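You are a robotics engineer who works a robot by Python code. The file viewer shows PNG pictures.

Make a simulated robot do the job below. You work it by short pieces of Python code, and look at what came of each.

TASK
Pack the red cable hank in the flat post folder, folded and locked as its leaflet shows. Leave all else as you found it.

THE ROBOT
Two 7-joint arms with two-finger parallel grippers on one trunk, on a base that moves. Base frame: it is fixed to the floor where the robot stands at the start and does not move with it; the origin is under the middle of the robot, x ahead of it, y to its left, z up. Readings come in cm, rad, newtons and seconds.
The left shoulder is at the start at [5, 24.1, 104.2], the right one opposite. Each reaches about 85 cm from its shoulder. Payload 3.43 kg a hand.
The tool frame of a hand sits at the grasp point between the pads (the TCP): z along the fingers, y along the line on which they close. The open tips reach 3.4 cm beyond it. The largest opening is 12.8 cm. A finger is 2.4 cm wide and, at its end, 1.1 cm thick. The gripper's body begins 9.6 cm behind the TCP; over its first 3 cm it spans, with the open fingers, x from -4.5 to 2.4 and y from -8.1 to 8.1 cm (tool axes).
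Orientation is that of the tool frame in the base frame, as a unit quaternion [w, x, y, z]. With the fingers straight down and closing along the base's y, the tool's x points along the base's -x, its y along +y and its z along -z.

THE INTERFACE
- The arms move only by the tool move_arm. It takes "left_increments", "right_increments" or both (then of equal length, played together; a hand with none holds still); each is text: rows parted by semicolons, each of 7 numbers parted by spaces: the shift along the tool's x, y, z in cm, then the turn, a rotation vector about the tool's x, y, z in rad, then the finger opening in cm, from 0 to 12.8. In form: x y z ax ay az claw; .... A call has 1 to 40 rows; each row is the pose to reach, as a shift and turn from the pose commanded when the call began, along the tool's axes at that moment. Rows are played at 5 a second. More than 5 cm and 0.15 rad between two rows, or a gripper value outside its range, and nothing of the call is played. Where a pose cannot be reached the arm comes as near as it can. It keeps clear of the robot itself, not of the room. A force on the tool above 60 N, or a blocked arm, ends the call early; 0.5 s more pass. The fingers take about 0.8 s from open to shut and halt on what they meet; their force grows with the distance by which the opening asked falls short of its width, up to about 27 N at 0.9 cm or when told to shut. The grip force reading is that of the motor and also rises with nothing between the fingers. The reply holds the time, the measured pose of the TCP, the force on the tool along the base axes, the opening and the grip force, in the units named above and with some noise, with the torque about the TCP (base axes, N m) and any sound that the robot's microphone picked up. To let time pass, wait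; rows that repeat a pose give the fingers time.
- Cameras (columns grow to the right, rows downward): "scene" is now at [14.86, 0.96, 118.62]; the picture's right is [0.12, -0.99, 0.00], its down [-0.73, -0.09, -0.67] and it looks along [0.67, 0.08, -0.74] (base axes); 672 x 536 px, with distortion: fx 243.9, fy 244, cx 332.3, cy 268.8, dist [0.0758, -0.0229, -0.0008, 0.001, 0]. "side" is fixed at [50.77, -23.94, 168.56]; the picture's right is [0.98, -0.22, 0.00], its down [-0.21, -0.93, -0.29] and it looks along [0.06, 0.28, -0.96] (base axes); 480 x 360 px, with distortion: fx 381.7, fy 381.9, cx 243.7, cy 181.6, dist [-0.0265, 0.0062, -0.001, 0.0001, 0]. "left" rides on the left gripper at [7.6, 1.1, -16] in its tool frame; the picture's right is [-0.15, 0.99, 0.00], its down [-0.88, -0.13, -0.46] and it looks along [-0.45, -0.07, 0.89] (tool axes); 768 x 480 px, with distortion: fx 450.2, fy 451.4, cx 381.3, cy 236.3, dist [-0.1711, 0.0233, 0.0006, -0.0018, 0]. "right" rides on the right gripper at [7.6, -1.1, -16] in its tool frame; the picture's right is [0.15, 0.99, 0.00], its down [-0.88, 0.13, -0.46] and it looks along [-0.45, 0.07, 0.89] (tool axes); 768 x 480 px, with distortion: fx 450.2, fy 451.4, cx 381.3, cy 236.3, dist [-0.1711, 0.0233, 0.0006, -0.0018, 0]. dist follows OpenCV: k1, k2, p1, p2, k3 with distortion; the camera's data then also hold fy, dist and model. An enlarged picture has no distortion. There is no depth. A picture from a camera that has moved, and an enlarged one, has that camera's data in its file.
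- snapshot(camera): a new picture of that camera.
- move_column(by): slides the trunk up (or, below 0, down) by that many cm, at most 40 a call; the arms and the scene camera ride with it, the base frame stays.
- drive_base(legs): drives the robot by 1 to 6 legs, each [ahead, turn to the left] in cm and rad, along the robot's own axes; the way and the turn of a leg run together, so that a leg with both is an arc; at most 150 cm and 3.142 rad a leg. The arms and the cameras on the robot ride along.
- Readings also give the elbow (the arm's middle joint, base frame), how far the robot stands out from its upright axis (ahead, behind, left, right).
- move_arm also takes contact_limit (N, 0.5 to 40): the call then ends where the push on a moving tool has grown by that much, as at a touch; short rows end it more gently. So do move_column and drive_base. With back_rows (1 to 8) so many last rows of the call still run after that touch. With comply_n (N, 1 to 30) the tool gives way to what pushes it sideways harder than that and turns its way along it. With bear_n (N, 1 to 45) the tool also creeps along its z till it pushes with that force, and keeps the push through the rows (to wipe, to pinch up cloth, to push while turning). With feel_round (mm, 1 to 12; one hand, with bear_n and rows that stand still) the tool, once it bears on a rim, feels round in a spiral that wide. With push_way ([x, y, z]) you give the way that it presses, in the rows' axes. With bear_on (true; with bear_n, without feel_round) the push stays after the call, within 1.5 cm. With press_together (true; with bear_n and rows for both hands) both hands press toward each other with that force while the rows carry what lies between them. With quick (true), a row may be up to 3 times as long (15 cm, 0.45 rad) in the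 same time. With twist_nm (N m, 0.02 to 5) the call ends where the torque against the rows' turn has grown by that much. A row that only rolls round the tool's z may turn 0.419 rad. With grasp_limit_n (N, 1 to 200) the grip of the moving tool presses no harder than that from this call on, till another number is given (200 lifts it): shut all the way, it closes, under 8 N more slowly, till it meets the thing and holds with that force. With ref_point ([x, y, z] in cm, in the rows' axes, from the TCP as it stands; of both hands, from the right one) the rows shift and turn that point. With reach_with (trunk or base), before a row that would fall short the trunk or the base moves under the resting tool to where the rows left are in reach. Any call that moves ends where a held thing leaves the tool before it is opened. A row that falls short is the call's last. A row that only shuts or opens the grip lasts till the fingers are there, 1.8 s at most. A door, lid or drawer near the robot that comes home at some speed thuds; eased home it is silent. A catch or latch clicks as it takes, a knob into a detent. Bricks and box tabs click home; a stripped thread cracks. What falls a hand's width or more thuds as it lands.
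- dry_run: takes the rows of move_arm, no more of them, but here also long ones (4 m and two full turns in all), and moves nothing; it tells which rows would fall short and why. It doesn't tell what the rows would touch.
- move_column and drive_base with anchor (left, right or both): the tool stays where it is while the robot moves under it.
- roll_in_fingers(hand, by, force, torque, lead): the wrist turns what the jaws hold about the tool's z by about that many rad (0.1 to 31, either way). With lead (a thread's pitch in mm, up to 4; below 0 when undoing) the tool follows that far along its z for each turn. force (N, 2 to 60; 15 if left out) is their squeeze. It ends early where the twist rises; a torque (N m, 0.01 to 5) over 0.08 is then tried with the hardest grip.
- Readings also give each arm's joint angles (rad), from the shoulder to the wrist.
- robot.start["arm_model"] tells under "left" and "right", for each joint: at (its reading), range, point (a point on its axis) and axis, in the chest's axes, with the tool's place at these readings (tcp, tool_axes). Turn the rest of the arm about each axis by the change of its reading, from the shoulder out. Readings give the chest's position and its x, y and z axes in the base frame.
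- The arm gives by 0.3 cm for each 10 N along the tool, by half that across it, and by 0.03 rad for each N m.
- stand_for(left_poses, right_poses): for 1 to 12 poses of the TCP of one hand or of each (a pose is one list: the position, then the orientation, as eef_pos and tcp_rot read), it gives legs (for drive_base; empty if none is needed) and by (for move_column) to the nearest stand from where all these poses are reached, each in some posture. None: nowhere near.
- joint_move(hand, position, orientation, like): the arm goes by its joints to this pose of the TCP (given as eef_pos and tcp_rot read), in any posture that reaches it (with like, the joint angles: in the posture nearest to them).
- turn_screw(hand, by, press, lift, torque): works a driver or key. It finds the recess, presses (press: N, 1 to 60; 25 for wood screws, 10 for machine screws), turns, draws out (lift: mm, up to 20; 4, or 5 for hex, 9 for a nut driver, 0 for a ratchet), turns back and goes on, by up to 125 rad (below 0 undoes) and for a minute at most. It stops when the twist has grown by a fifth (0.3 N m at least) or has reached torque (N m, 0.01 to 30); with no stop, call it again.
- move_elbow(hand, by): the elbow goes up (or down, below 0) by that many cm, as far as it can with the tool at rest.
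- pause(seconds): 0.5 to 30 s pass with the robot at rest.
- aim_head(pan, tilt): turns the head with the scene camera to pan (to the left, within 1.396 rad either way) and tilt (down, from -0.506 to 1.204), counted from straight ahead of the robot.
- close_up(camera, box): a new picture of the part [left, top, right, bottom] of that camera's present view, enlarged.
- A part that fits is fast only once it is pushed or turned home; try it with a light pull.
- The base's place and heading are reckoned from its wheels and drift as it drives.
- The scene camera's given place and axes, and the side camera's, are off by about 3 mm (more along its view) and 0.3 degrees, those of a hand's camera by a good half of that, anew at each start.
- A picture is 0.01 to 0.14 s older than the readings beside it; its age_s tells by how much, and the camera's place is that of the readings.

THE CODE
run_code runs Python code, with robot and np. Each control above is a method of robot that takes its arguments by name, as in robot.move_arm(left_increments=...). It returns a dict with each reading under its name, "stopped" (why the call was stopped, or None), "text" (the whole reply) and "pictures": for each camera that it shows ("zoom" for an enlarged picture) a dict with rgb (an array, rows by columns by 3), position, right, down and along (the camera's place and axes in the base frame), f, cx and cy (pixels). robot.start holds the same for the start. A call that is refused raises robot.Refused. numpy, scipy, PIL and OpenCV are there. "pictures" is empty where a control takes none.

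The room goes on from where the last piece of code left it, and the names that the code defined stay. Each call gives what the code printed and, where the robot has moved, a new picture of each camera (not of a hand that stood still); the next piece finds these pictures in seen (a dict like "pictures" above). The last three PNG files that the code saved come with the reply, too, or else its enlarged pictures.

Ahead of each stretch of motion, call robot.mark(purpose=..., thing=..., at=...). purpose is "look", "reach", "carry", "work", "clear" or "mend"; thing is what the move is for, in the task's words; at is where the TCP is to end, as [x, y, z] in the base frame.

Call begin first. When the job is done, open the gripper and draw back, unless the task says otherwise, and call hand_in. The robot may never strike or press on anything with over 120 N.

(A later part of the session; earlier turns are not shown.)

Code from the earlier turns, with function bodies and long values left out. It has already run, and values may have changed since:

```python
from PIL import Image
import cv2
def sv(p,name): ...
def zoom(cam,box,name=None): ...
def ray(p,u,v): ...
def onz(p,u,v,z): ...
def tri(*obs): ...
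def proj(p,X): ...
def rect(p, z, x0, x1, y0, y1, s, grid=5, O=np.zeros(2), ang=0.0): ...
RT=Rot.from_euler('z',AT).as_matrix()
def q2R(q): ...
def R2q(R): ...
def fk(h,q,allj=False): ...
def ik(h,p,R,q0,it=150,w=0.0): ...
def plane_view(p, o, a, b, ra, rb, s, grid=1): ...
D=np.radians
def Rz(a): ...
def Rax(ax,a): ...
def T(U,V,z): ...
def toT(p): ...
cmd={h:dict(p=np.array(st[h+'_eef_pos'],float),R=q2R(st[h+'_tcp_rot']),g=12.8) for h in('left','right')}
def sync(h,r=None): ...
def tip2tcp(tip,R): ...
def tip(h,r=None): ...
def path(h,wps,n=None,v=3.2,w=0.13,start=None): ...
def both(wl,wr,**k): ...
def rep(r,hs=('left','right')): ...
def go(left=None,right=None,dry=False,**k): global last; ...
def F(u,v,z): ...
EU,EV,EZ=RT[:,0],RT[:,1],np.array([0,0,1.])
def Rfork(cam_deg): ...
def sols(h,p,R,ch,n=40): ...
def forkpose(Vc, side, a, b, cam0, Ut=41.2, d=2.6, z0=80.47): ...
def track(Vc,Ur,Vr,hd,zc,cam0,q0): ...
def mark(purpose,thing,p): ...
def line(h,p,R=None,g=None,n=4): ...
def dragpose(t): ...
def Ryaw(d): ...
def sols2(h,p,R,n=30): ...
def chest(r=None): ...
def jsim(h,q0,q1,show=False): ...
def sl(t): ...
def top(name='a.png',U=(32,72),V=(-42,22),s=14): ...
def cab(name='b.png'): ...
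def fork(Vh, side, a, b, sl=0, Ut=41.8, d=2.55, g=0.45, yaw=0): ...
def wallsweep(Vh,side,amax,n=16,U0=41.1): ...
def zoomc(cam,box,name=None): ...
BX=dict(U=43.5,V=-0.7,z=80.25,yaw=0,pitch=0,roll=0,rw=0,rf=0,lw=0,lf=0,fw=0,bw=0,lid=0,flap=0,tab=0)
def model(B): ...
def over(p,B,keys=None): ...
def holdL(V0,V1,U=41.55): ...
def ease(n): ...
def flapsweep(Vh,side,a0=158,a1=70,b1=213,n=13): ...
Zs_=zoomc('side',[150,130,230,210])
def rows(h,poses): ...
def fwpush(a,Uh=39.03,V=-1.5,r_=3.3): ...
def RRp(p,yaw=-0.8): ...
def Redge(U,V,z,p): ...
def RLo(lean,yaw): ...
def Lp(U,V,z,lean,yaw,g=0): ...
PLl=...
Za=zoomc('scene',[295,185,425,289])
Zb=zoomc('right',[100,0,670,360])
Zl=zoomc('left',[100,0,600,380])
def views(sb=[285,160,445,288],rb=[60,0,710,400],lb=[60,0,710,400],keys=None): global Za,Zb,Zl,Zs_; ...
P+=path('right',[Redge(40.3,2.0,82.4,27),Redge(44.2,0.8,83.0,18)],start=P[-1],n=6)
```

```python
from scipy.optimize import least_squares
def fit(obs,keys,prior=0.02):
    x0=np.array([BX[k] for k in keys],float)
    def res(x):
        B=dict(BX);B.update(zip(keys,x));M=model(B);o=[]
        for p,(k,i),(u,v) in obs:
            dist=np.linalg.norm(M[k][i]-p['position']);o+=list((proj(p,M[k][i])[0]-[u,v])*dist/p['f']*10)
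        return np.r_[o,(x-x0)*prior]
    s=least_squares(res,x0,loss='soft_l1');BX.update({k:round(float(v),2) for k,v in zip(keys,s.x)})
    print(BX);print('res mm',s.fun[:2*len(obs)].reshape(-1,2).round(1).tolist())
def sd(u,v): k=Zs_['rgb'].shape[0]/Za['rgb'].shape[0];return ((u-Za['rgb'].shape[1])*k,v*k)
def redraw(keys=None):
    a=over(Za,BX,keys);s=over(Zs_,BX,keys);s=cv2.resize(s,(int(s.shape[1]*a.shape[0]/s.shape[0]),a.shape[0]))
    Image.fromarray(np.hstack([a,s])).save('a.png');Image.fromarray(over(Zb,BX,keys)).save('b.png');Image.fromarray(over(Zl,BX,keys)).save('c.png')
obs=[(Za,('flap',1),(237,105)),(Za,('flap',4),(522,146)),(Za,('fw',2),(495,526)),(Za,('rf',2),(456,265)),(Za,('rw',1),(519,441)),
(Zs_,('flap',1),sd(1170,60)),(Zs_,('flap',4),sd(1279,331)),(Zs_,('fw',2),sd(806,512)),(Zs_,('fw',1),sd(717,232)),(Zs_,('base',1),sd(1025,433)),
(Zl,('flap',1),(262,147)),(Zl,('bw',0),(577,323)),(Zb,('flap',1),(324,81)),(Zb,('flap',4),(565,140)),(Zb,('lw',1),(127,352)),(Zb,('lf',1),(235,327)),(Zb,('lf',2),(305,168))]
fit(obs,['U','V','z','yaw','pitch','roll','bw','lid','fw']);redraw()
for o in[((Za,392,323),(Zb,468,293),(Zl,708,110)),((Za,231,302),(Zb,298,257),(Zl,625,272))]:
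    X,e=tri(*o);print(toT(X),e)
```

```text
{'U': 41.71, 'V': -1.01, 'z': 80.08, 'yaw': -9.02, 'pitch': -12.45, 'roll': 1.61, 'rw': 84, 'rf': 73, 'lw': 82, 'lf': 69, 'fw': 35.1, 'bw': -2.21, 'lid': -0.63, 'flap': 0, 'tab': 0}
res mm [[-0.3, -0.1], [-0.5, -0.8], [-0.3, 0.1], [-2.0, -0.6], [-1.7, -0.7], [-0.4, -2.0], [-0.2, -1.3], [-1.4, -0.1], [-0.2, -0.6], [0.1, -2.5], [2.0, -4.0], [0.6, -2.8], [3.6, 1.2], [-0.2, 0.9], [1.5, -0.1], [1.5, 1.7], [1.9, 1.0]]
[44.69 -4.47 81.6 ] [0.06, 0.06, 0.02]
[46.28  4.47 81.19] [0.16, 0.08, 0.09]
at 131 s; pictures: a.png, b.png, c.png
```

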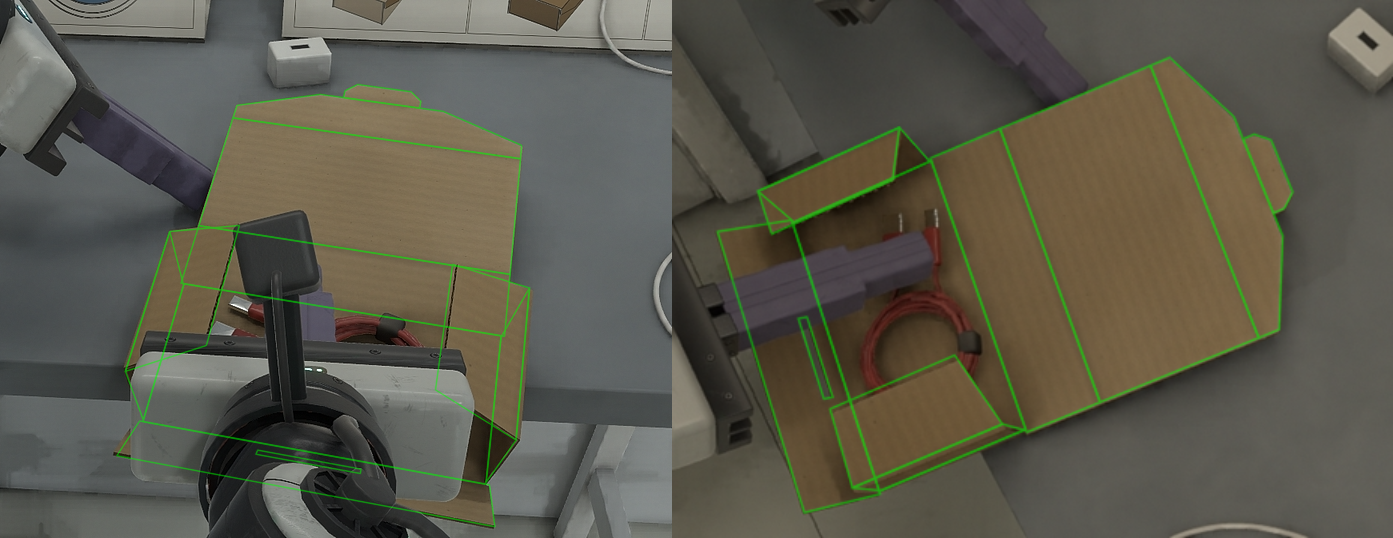

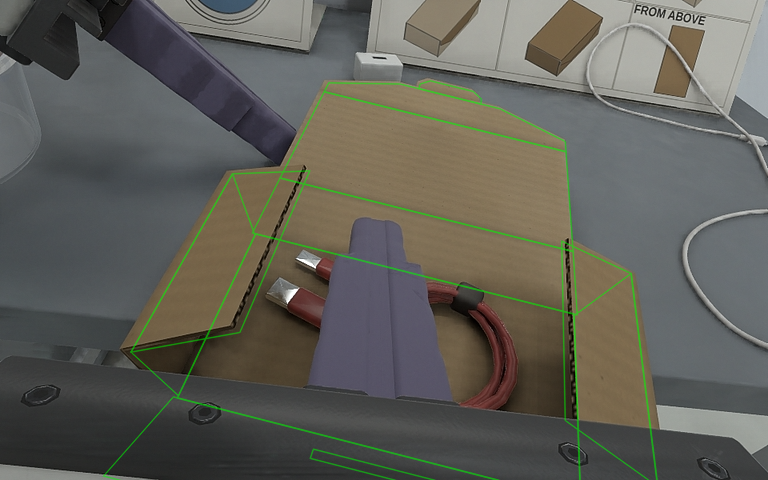

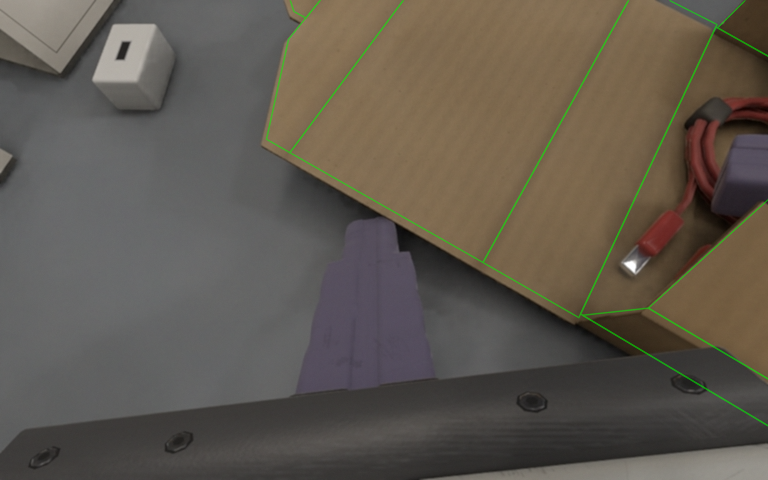

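```python
mark('mend','hold the post folder down',Redge(44.7,-1.6,81.5,18)[0])
P=[Redge(U,V,z,18) for U,V,z in[(44.3,0.2,83.0),(44.5,-1.1,82.9),(44.55,-1.6,82.5),(44.58,-1.6,82.1),(44.65,-1.6,81.85),(44.75,-1.6,81.65),(44.8,-1.6,81.5)]]
r=go(right=P+[P[-1]]*2);print(toT(r['right_mean force']))
BX.update(pitch=0,roll=0,z=80.25,bw=8,lid=3);views()
```

```text
t 132.4 stopped: None
  left tipT [56.87  7.03 81.32] err [-0.13  0.02 -0.37] rerr [0.1  0.11 0.08] F [-1.07  0.63 -0.8 ] M [ 0.05 -0.    0.01] g 0.0 21.2 
    q [ 1.42  0.47 -1.39  0.94 -1.24  0.93 -0.74] elbT [ 20.85  37.16 100.18]
  right tipT [45.04 -1.44 82.83] err [-0.13  0.16  0.18] rerr [ 0.06 -0.27  0.1 ] F [-1.07 -0.1   4.3 ] M [ 0.03 -0.11  0.01] g 0.0 20.9 
    q [ 0.7   0.22 -1.11  1.9  -0.4  -1.43 -2.02] elbT [  9.68 -27.74  81.41]
  | right joints allow a turn about the tool's z of: [1.571, -2.443]
[-0.29  0.1   3.86]
at 132 s; pictures: scene, right, side, a.png, b.png, c.png
```

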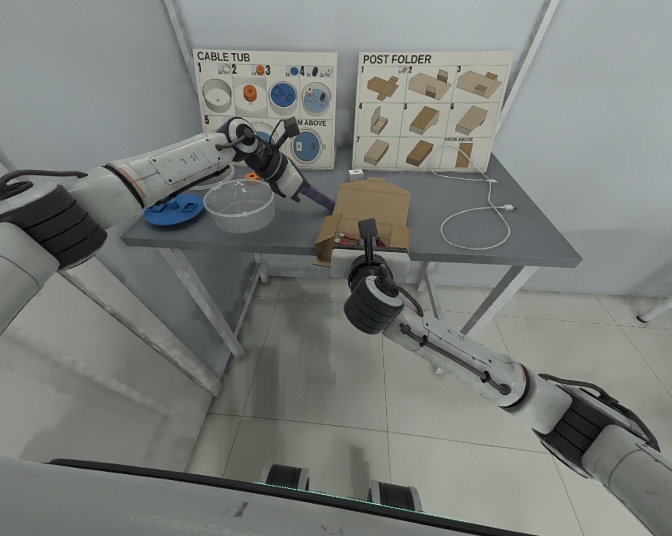

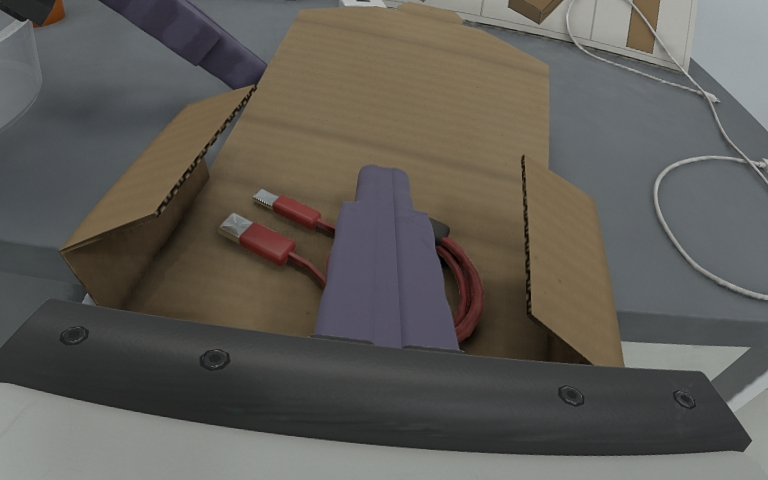

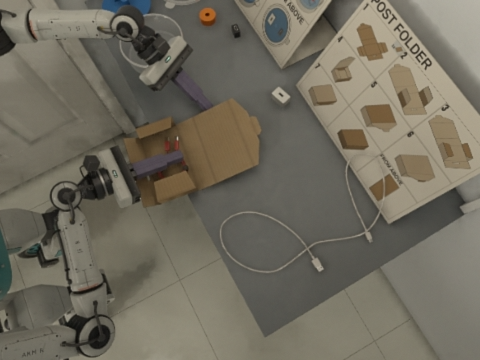

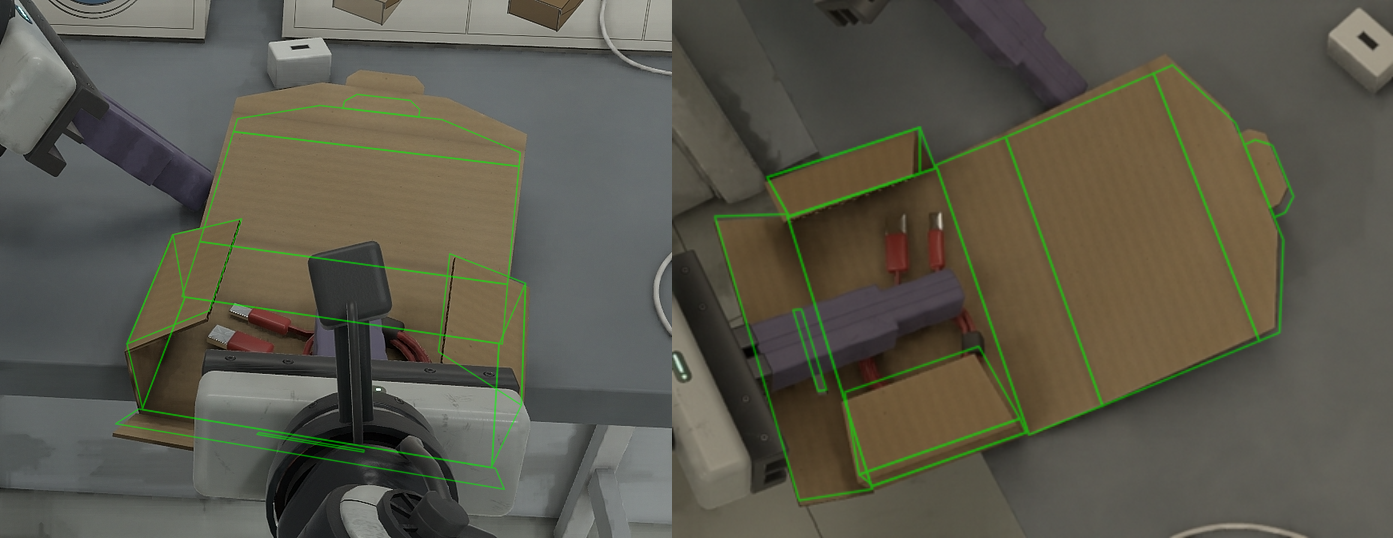

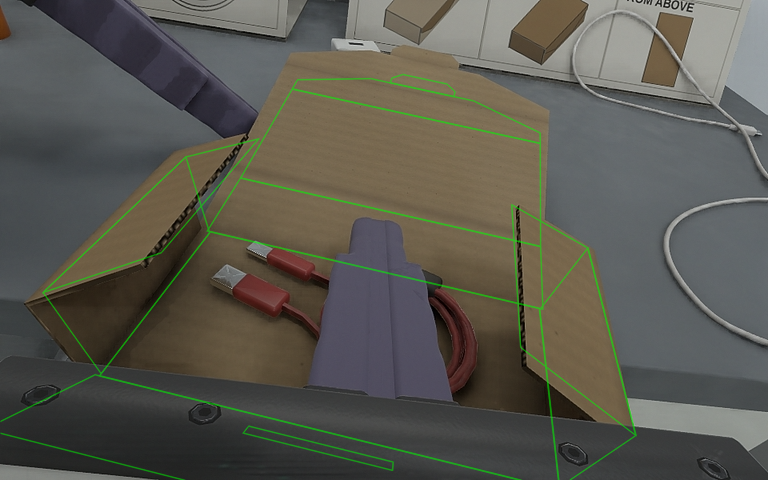

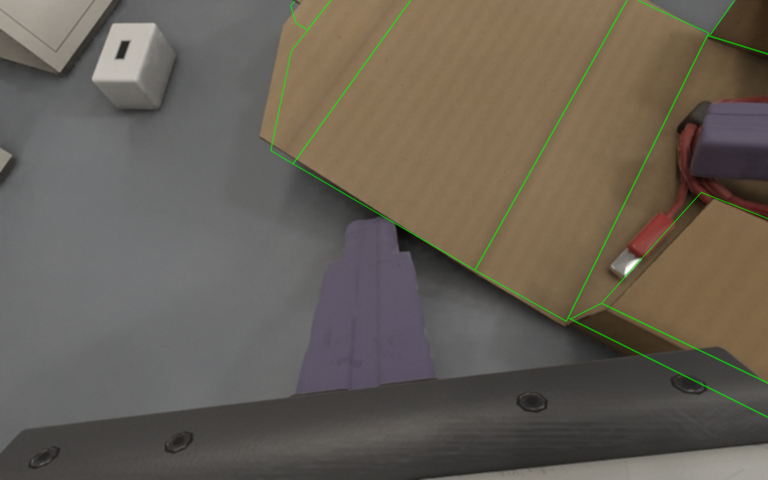

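```python
sync('left');cmd['left']['g']=0
def mm(t): return t if t<28 else 28+0.35*(t-28)
def mi(m): return m if m<28 else 28+(m-28)/0.35
def split(tot,d,bmax=88):
    for l in np.arange(0,120,0.1):
        b=min(bmax,mi(mm(l)*(d+4.6*np.cos(D(l)))/d))
        if b+l>=tot: return b,l
FP=np.array([[x,y*(1 if s<5 else 1.38),-s] for s in np.arange(0,12,0.1) for x in(-1.15,1.15) for y in(-1.12,1.12)])
def Lcontact(b,l,d,v,lean,yaw,B=None,gap=0):
    B=B or BX;Rb=RT@Rz(D(B['yaw']));o=T(B['U'],B['V'],B['z']);R=RLo(lean,yaw)
    h=np.array([4.72+4.6*np.cos(D(b)),0,4.6*np.sin(D(b))]);t=D(b+l)
    e=np.array([np.cos(t),0,np.sin(t)]);n=np.array([np.sin(t),0,-np.cos(t)])
    Q=(Rb.T@R@FP.T).T;Q=Q[Q[:,1]+v<=9.1];i=(Q@n).argmin()
    tp=h+e*(d-Q[i]@e)+n*(0.18+gap-Q[i]@n)+[0,v,0]
    return tip2tcp(o+Rb@tp,R),R,0
ch,Rc=chest();shL=ch+Rc@[5,24.1,0]
tots=[16,24,35,50,70,90,110];ds=[4.2,4.4,4.8,5.4,6,6.5,6.5];vs=[9.9,8.6,7.8,7.2,6.3,5.4,4.6];leans=[49,54,56,56,53,50,46];yaws=[26,24,21,17,9,0,-4]
WL=[]
for t_,d_,v_,le,ya in zip(tots,ds,vs,leans,yaws):
    b,l=split(t_,d_);w=Lcontact(b,l,d_,v_,le,ya);WL.append(w)
    print(t_,round(b),round(l),toT(w[0]+3.4*w[1][:,2]),'wristdist %.1f'%np.linalg.norm(w[0]-23.6*w[1][:,2]-shL))
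print(toT(tip('left')));PLl=path('left',WL,n=18);go(left=PLl,dry=True);
```

```text
16 11 5 [57.2   6.56 80.78] wristdist 56.8
24 16 8 [57.72  5.16 80.84] wristdist 57.6
35 23 12 [57.73  4.34 81.89] wristdist 58.4
50 34 16 [56.95  3.86 83.69] wristdist 58.9
70 50 21 [54.96  3.27 85.35] wristdist 59.9
90 65 25 [51.39  2.92 86.13] wristdist 59.7
110 80 30 [47.01  2.81 91.78] wristdist 57.1
[56.87  7.03 81.32]
every row is in reach
at 132 s; pictures: scene, side
```

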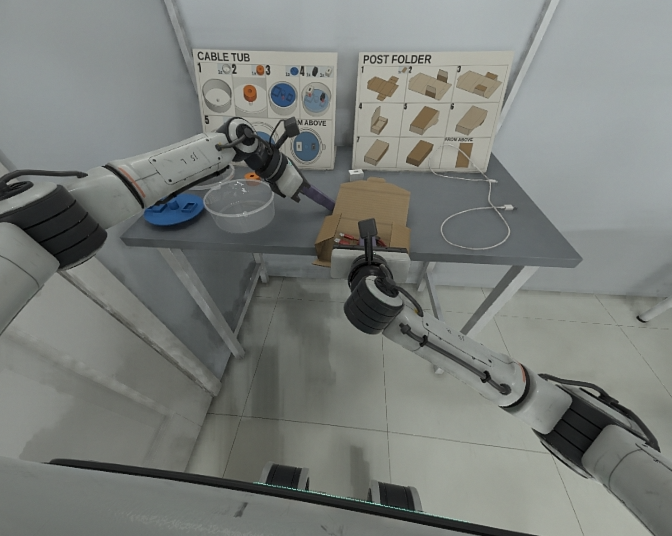

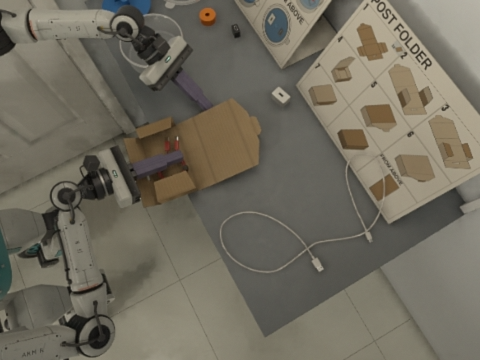

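```python
def down(h): return [float(x) for x in cmd[h]['R'].T@[0,0,-1]]
c=cmd['right'];mark('work','hold the post folder down',c['p'])
r=go(right=[(c['p'],c['R'],0)]*3,bear_n=6.5,bear_on=True,push_way=down('right'))
WL=[Lp(57.3,5.9,81.4,52,26),Lp(57.6,4.6,82.2,56,23),Lp(56.8,3.9,84.2,56,19),Lp(54.8,3.3,86.3,53,12)]
mark('work','fold up the back wall of the post folder',Lp(47.6,2.8,90.3,46,-3)[0])
r=go(left=path('left',WL,n=11))
BX.update(bw=52,lid=21);views(sb=[275,130,465,282])
```

```text
t 133.2 stopped: None
  left tipT [56.86  7.01 81.34] err [-0.   -0.01  0.02] rerr [-0.05  0.04 -0.14] F [-0.42  1.06 -0.8 ] M [ 0.03 -0.01  0.03] g 0.0 20.8 
    q [ 1.42  0.47 -1.39  0.94 -1.24  0.94 -0.74] elbT [ 20.85  37.16 100.18]
  right tipT [45.13 -1.42 82.67] err [-0.04  0.18  0.01] rerr [ 0.05 -0.36  0.1 ] F [-0.51  0.05  4.8 ] M [ 0.   -0.14 -0.02] g 0.0 21.0 
    q [ 0.7   0.22 -1.11  1.9  -0.4  -1.43 -2.02] elbT [  9.69 -27.68  81.55]
  | right joints allow a turn about the tool's z of: [1.571, -2.443]
t 135.9 stopped: None
  left tipT [55.01  3.28 86.35] err [ 0.21 -0.02  0.04] rerr [-0.02 -0.14 -0.06] F [-0.05  0.54  0.4 ] M [ 0.02 -0.06  0.02] g 0.0 21.6 
    q [ 1.43  0.35 -1.23  0.7  -1.07  1.17 -1.13] elbT [ 21.87  33.55 100.65]
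  right tipT [45.12 -1.6  81.57] err [-0.05  0.   -1.07] rerr [ 0.1  -0.02  0.11] F [0.12 0.07 2.9 ] M [ 0.    0.   -0.02] g 0.0 20.9 
    q [ 0.68  0.22 -1.13  1.88 -0.41 -1.41 -2.  ] elbT [  9.15 -28.02  81.04]
  | left joints allow a turn about the tool's z of: [1.92, -4.363]
at 136 s; pictures: scene, right, left, side, a.png, b.png, c.png
```

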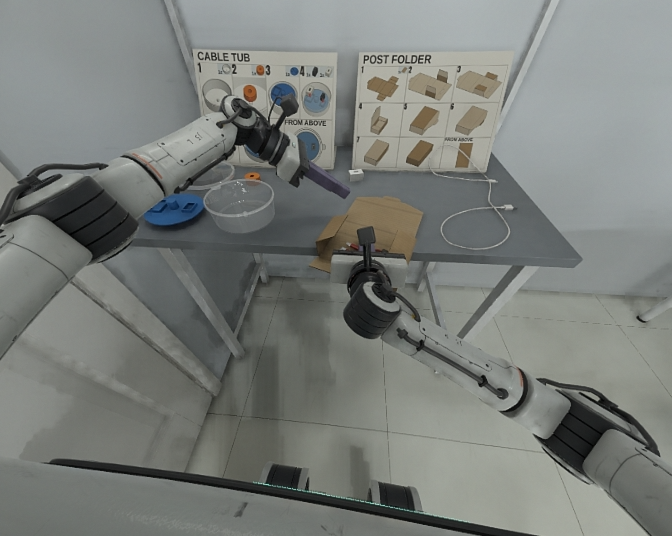

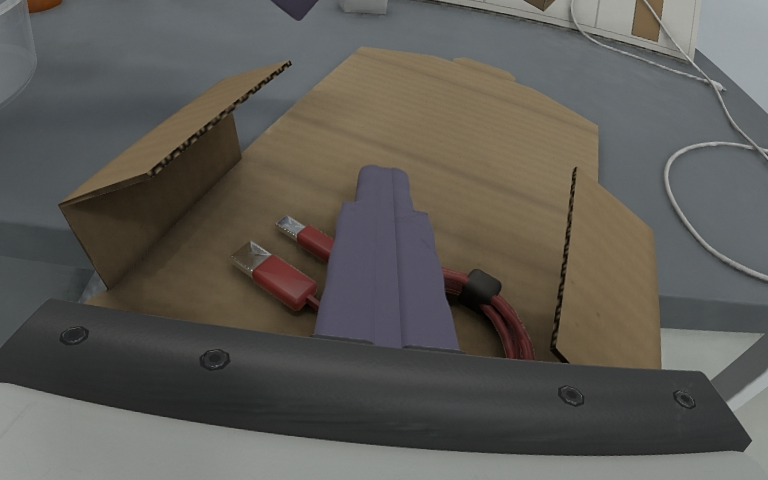

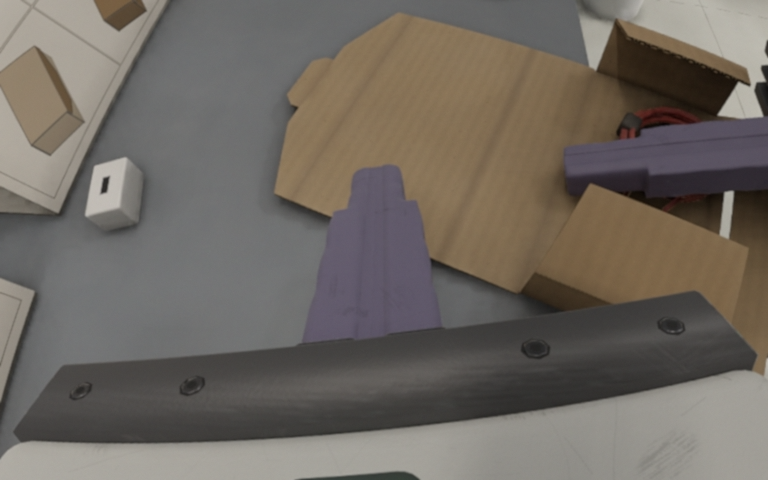

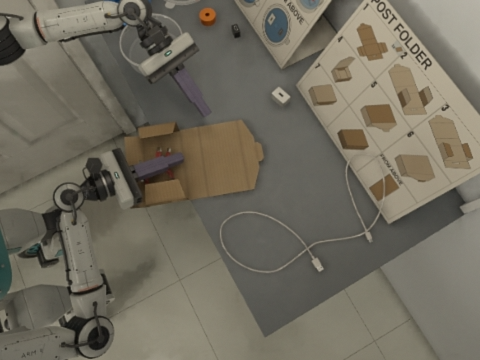

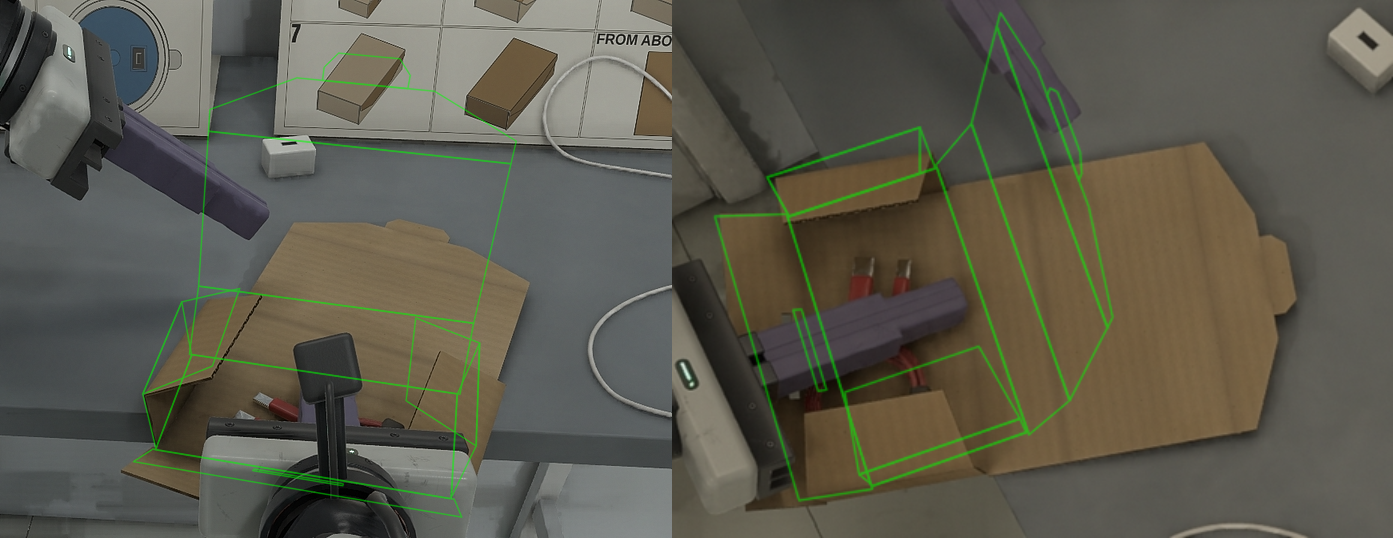

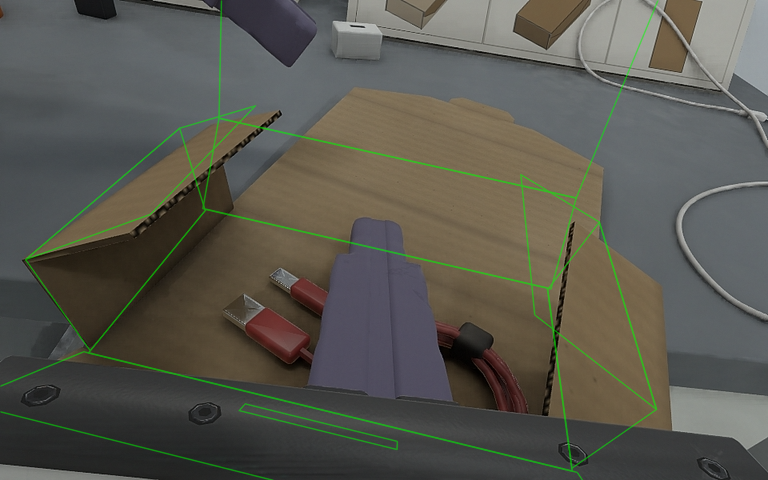

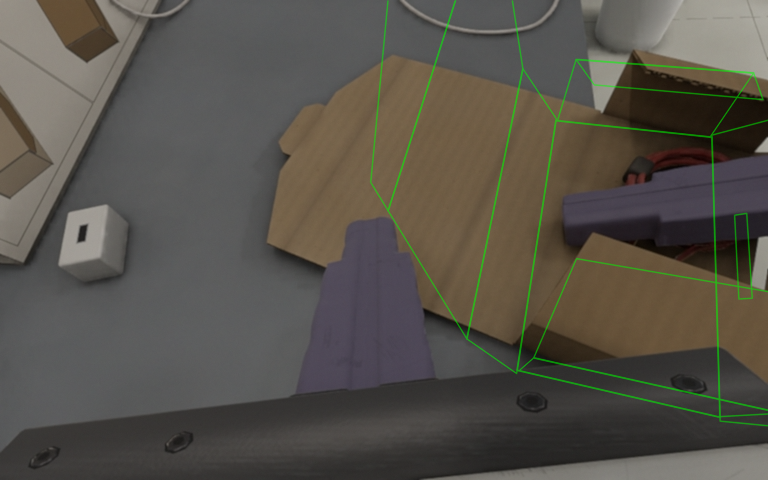

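```python
BX.update(bw=0,lid=0,yaw=-20,U=41,V=-2)
obs=[(Za,('flap',1),(292,224)),(Za,('flap',4),(529,282)),(Za,('fw',1),(122,470)),(Za,('rf',2),(439,352)),(Za,('lw',1),(145,393)),(Za,('rw',2),(505,384)),(Za,('lf',2),(262,296)),
(Zs_,('flap',1),sd(1205,142)),(Zs_,('flap',4),sd(1256,429)),(Zs_,('fw',2),sd(745,510)),(Zs_,('fw',1),sd(722,217)),(Zs_,('base',1),sd(987,474)),
(Zl,('flap',1),(268,242)),(Zl,('flap',4),(392,55)),(Zl,('bw',0),(513,344)),(Zl,('bw',3),(602,112)),(Zb,('flap',1),(352,88)),(Zb,('flap',4),(603,169)),(Zb,('lw',1),(28,261)),(Zb,('lf',1),(131,236)),(Zb,('lf',2),(281,114))]
fit(obs,['U','V','z','yaw','pitch','roll','bw','lid','fw']);redraw()
X,e=tri((Za,394,424),(Zb,471,335),(Zl,638,167));print(toT(X),e)
X,e=tri((Za,258,397),(Zb,274,272),(Zs_,*sd(905,260)));print(toT(X),e)
r=robot.pause(seconds=1);last=r;rep(r);print(toT(r['right_mean force']),[k for k in r if 'press' in k])
```

```text
{'U': 40.42, 'V': -1.47, 'z': 80.0, 'yaw': -19.54, 'pitch': -3.84, 'roll': 1.75, 'rw': 84, 'rf': 73, 'lw': 82, 'lf': 69, 'fw': 26.41, 'bw': 0.1, 'lid': -0.0, 'flap': 0, 'tab': 0}
res mm [[0.5, -0.2], [-1.8, 1.2], [0.0, 0.9], [-2.2, -1.2], [-0.1, 0.6], [-2.2, -0.7], [0.0, -0.0], [-1.5, -3.2], [-0.4, -2.5], [1.0, -1.1], [-2.2, -3.3], [0.1, -2.3], [0.0, -4.2], [2.2, -3.4], [1.1, -2.3], [0.1, -1.1], [3.0, 0.5], [-3.3, 0.6], [3.7, -0.4], [4.9, 0.6], [2.5, 1.4]]
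[40.67 -5.91 81.11] [0.16, 0.09, 0.06]
[43.43  2.51 80.5 ] [0.12, 0.24, 0.12]
t 137.5 stopped: None
  left tipT [55.01  3.29 86.35] err [ 0.21 -0.01  0.04] rerr [-0.02 -0.14 -0.06] F [0.02 0.41 0.8 ] M [ 0.02  0.   -0.02] g 0.0 21.5 
    q [ 1.43  0.35 -1.23  0.7  -1.07  1.17 -1.13] elbT [ 21.87  33.55 100.65]
  right tipT [45.12 -1.44 81.42] err [-0.06  0.17 -1.23] rerr [ 0.1  -0.27 -0.15] F [0.29 0.64 6.7 ] M [-0.03 -0.02  0.01] g 0.0 21.2 
    q [ 0.68  0.22 -1.13  1.88 -0.42 -1.4  -2.  ] elbT [  8.96 -27.96  80.78]
[0.07 0.3  5.91] ['right_still pressing with']
at 137 s; pictures: scene, side, a.png, b.png, c.png
```

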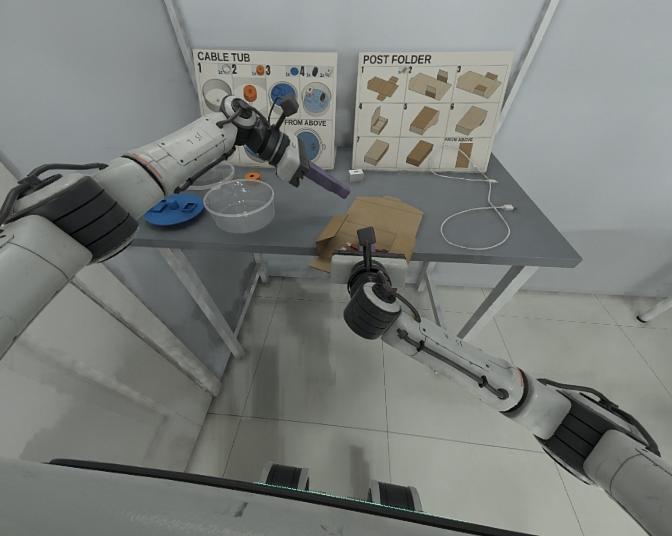

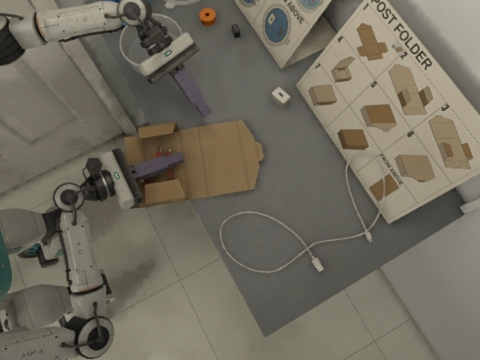

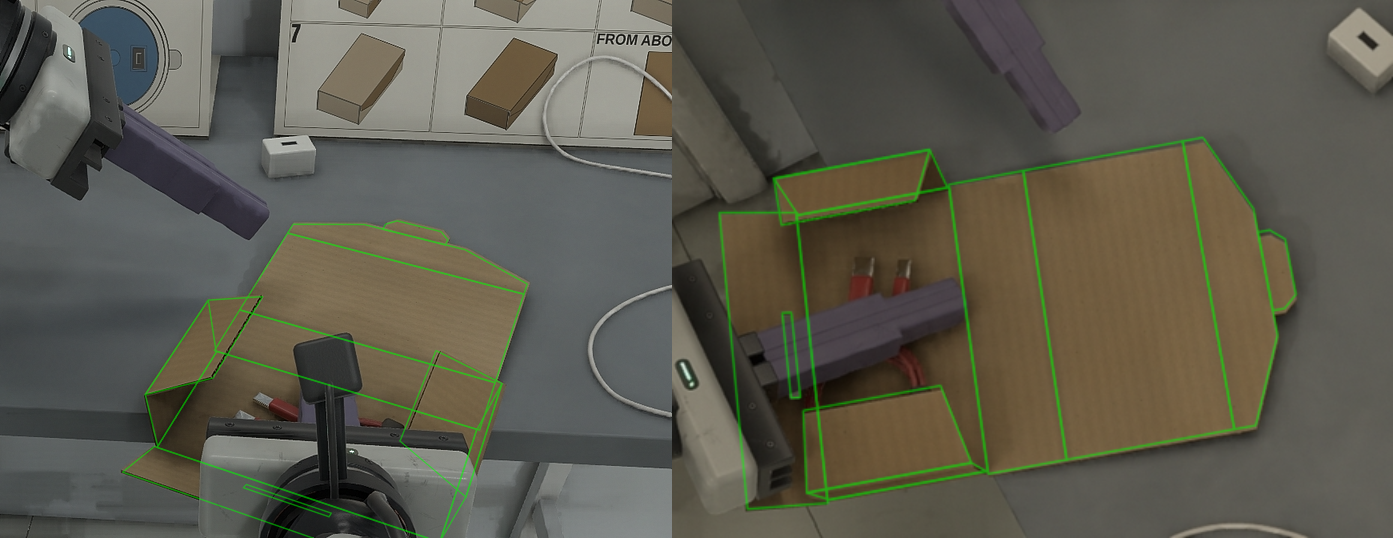

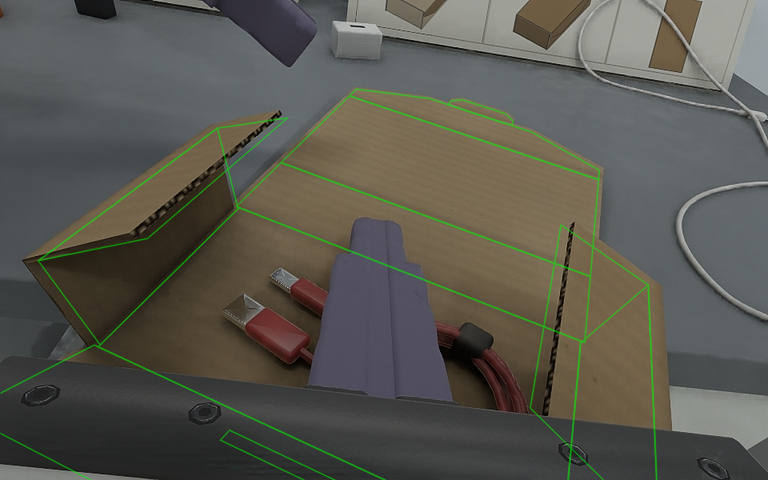

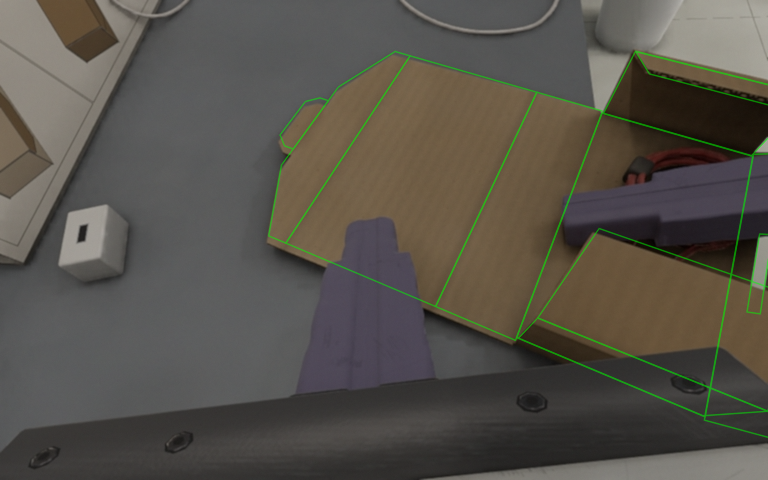

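```python
P=path('left',[Lp(48.3,-4.3,84.5,37,1),Lp(47.8,-5.0,81.1,35,0)],n=9)
mark('mend','hold the post folder down',P[-1][0]);r=go(left=P)
r=go(left=[P[-1]]*5,bear_n=5,bear_on=True,push_way=down('left'))
views(sb=[285,170,445,298])
```

```text
t 139.7 stopped: None
  left tipT [47.9  -5.01 81.14] err [ 0.11 -0.01  0.04] rerr [0.08 0.06 0.04] F [ 0.27  0.55 -0.6 ] M [ 0.01 -0.04 -0.02] g 0.0 21.3 
    q [ 1.5   0.14 -1.42  0.75 -1.23  1.26 -0.99] elbT [ 22.95  27.02 102.55]
  right tipT [45.11 -1.43 81.42] err [-0.06  0.16 -1.23] rerr [ 0.18 -0.12  0.17] F [ 0.38 -0.11  6.  ] M [-0.1  -0.01  0.07] g 0.0 20.7 
    q [ 0.68  0.22 -1.13  1.88 -0.42 -1.4  -2.  ] elbT [  8.96 -27.96  80.78]
  | left joints allow a turn about the tool's z of: [1.92, -4.189]
t 140.8 stopped: None
  left tipT [48.07 -4.98 81.04] err [ 0.26  0.02 -0.07] rerr [-0.03 -0.16  0.1 ] F [0.23 0.77 5.9 ] M [-0.02 -0.03  0.04] g 0.0 21.0 
    q [ 1.49  0.14 -1.42  0.74 -1.23  1.25 -0.99] elbT [ 22.73  27.06 102.08]
  right tipT [45.12 -1.45 81.41] err [-0.05  0.16 -1.23] rerr [-0.01 -0.1   0.03] F [0.39 0.62 6.9 ] M [-0.06  0.12 -0.01] g 0.0 21.2 
    q [ 0.68  0.22 -1.13  1.88 -0.41 -1.41 -2.  ] elbT [  9.23 -28.15  80.76]
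  | left joints allow a turn about the tool's z of: [1.92, -4.014]
at 141 s; pictures: scene, left, side, a.png, b.png, c.png
```

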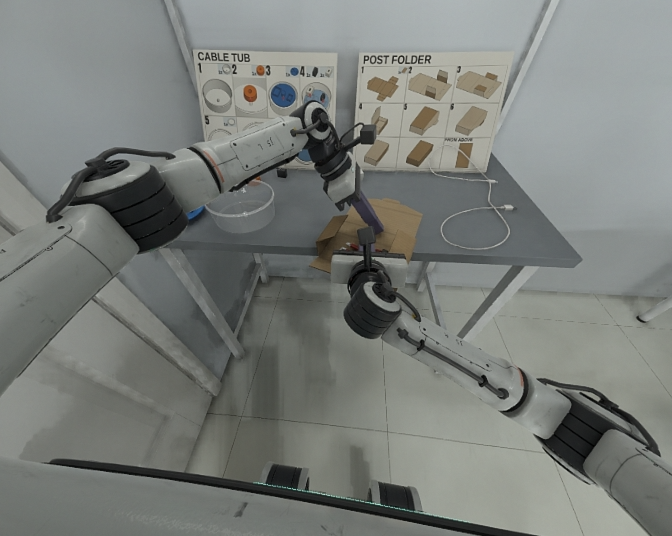

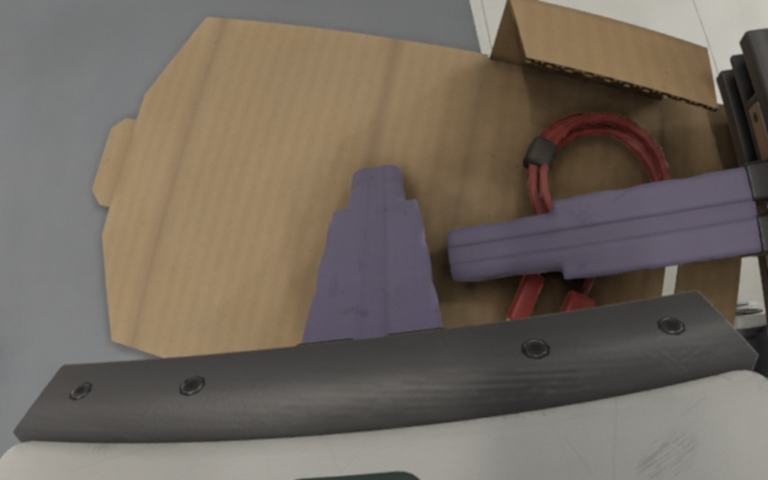

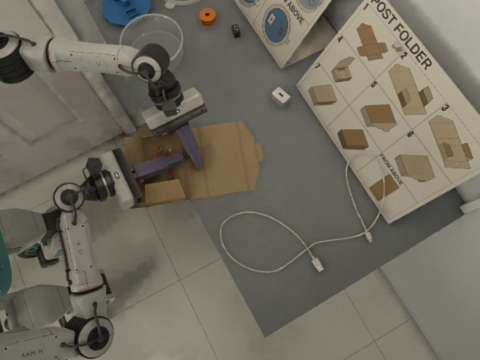

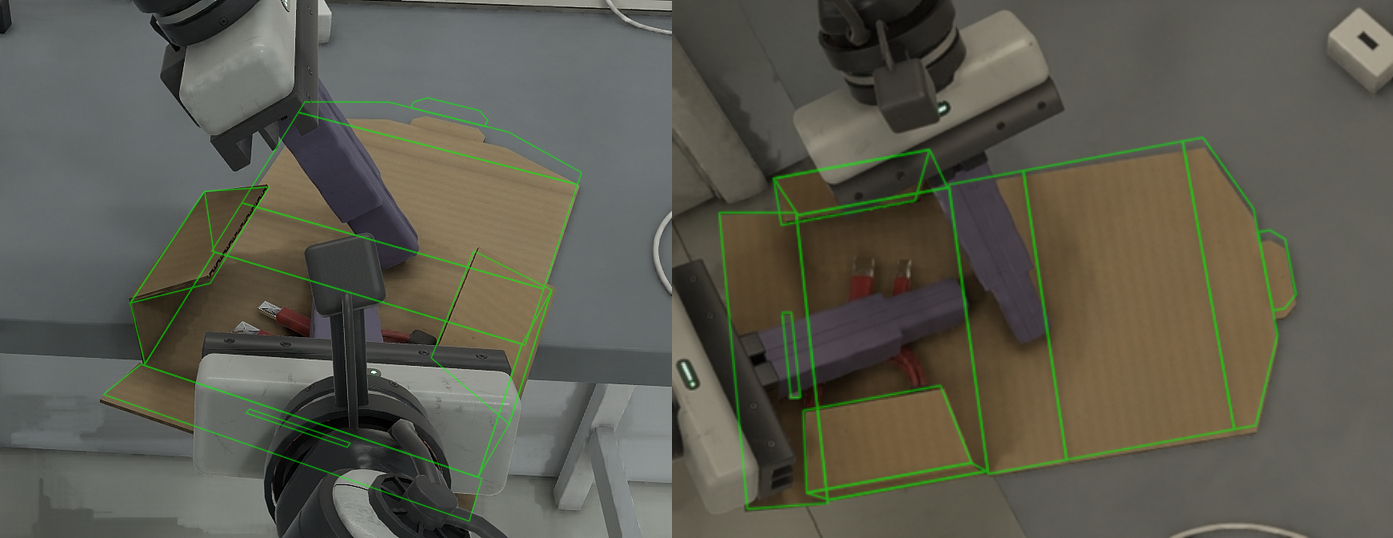

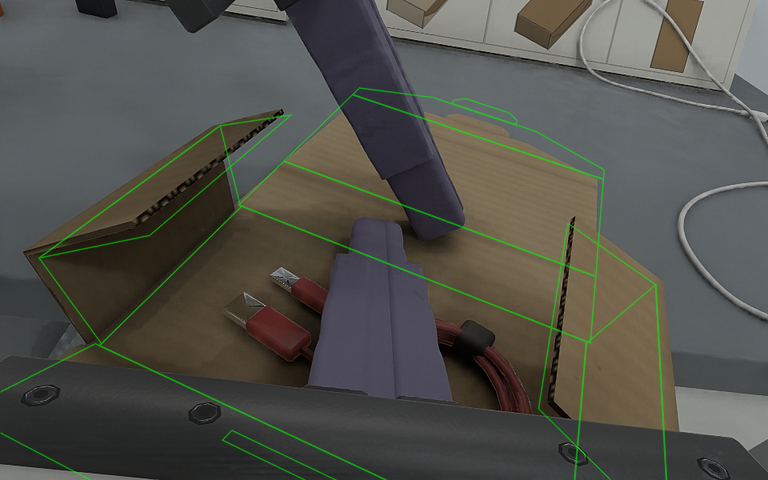

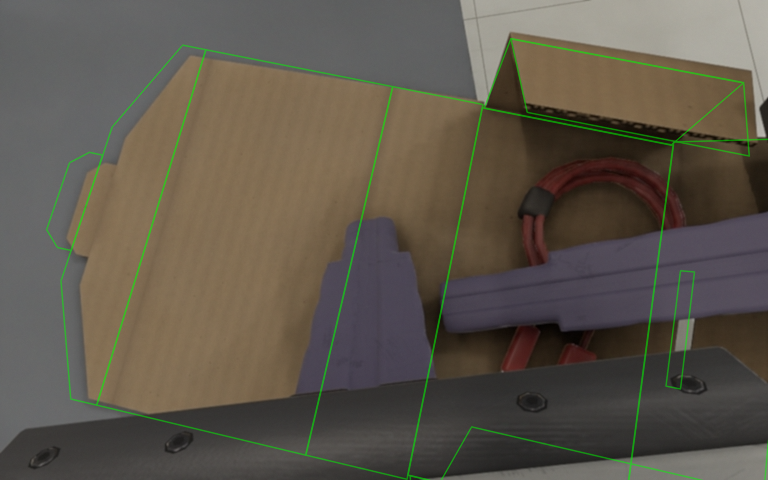

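```python
sync('right');cmd['right']['g']=0
RPn=Rz(D(-10))@Rfork(0)
def Rq(U,V,z,R,g): return tip2tcp(T(U,V,z),R),R,g
P=[Redge(44.75,-1.45,80.7,18),Redge(44.7,-1.45,81.6,18)]
P+=path('right',[Redge(44.2,-1.3,83.2,18),Rq(34.5,1.5,86,Rz(D(-5))@Rax(EV,D(8))@Rfork(55),0.5),Rq(30.3,3.5,83.5,Rz(D(-9))@Rfork(12),5),Rq(30.8,3.9,82,RPn,6)],start=P[-1])
rr=go(right=P+[Rq(38.95,2.45,80.2,RPn,0),Rq(41.6,2.7,85,Rz(D(9.5))@Rfork(0),0)],dry=True)
if 'every row' in rr['text']:
    mark('mend','post folder',Rq(38.95,2.45,80.2,RPn,0)[0]);r=go(right=P)
    BX.update(pitch=0,roll=0,z=80.25,fw=34);views(sb=[285,170,445,298])
```

```text
every row is in reach
t 145.2 stopped: None
  left tipT [48.04 -5.02 80.93] err [ 0.24 -0.02 -0.18] rerr [-0.09 -0.08  0.08] F [-0.4   1.47  5.4 ] M [-0.03  0.02 -0.02] g 0.0 20.9 
    q [ 1.49  0.14 -1.42  0.74 -1.23  1.25 -1.  ] elbT [ 22.53  27.04 102.26]
  right tipT [30.6   3.86 81.63] err [-0.2  -0.05 -0.37] rerr [ 0.15 -0.1   0.19] F [-0.38  0.11  0.5 ] M [0.02 0.01 0.  ] g 6.09 0.0 
    q [ 0.32 -0.   -1.4   1.81 -1.25 -1.61 -0.29] elbT [ -0.34 -20.08  74.74]
  | right joints allow a turn about the tool's z of: [0.175, -2.967]
at 145 s; pictures: scene, right, side, a.png, b.png, c.png
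```

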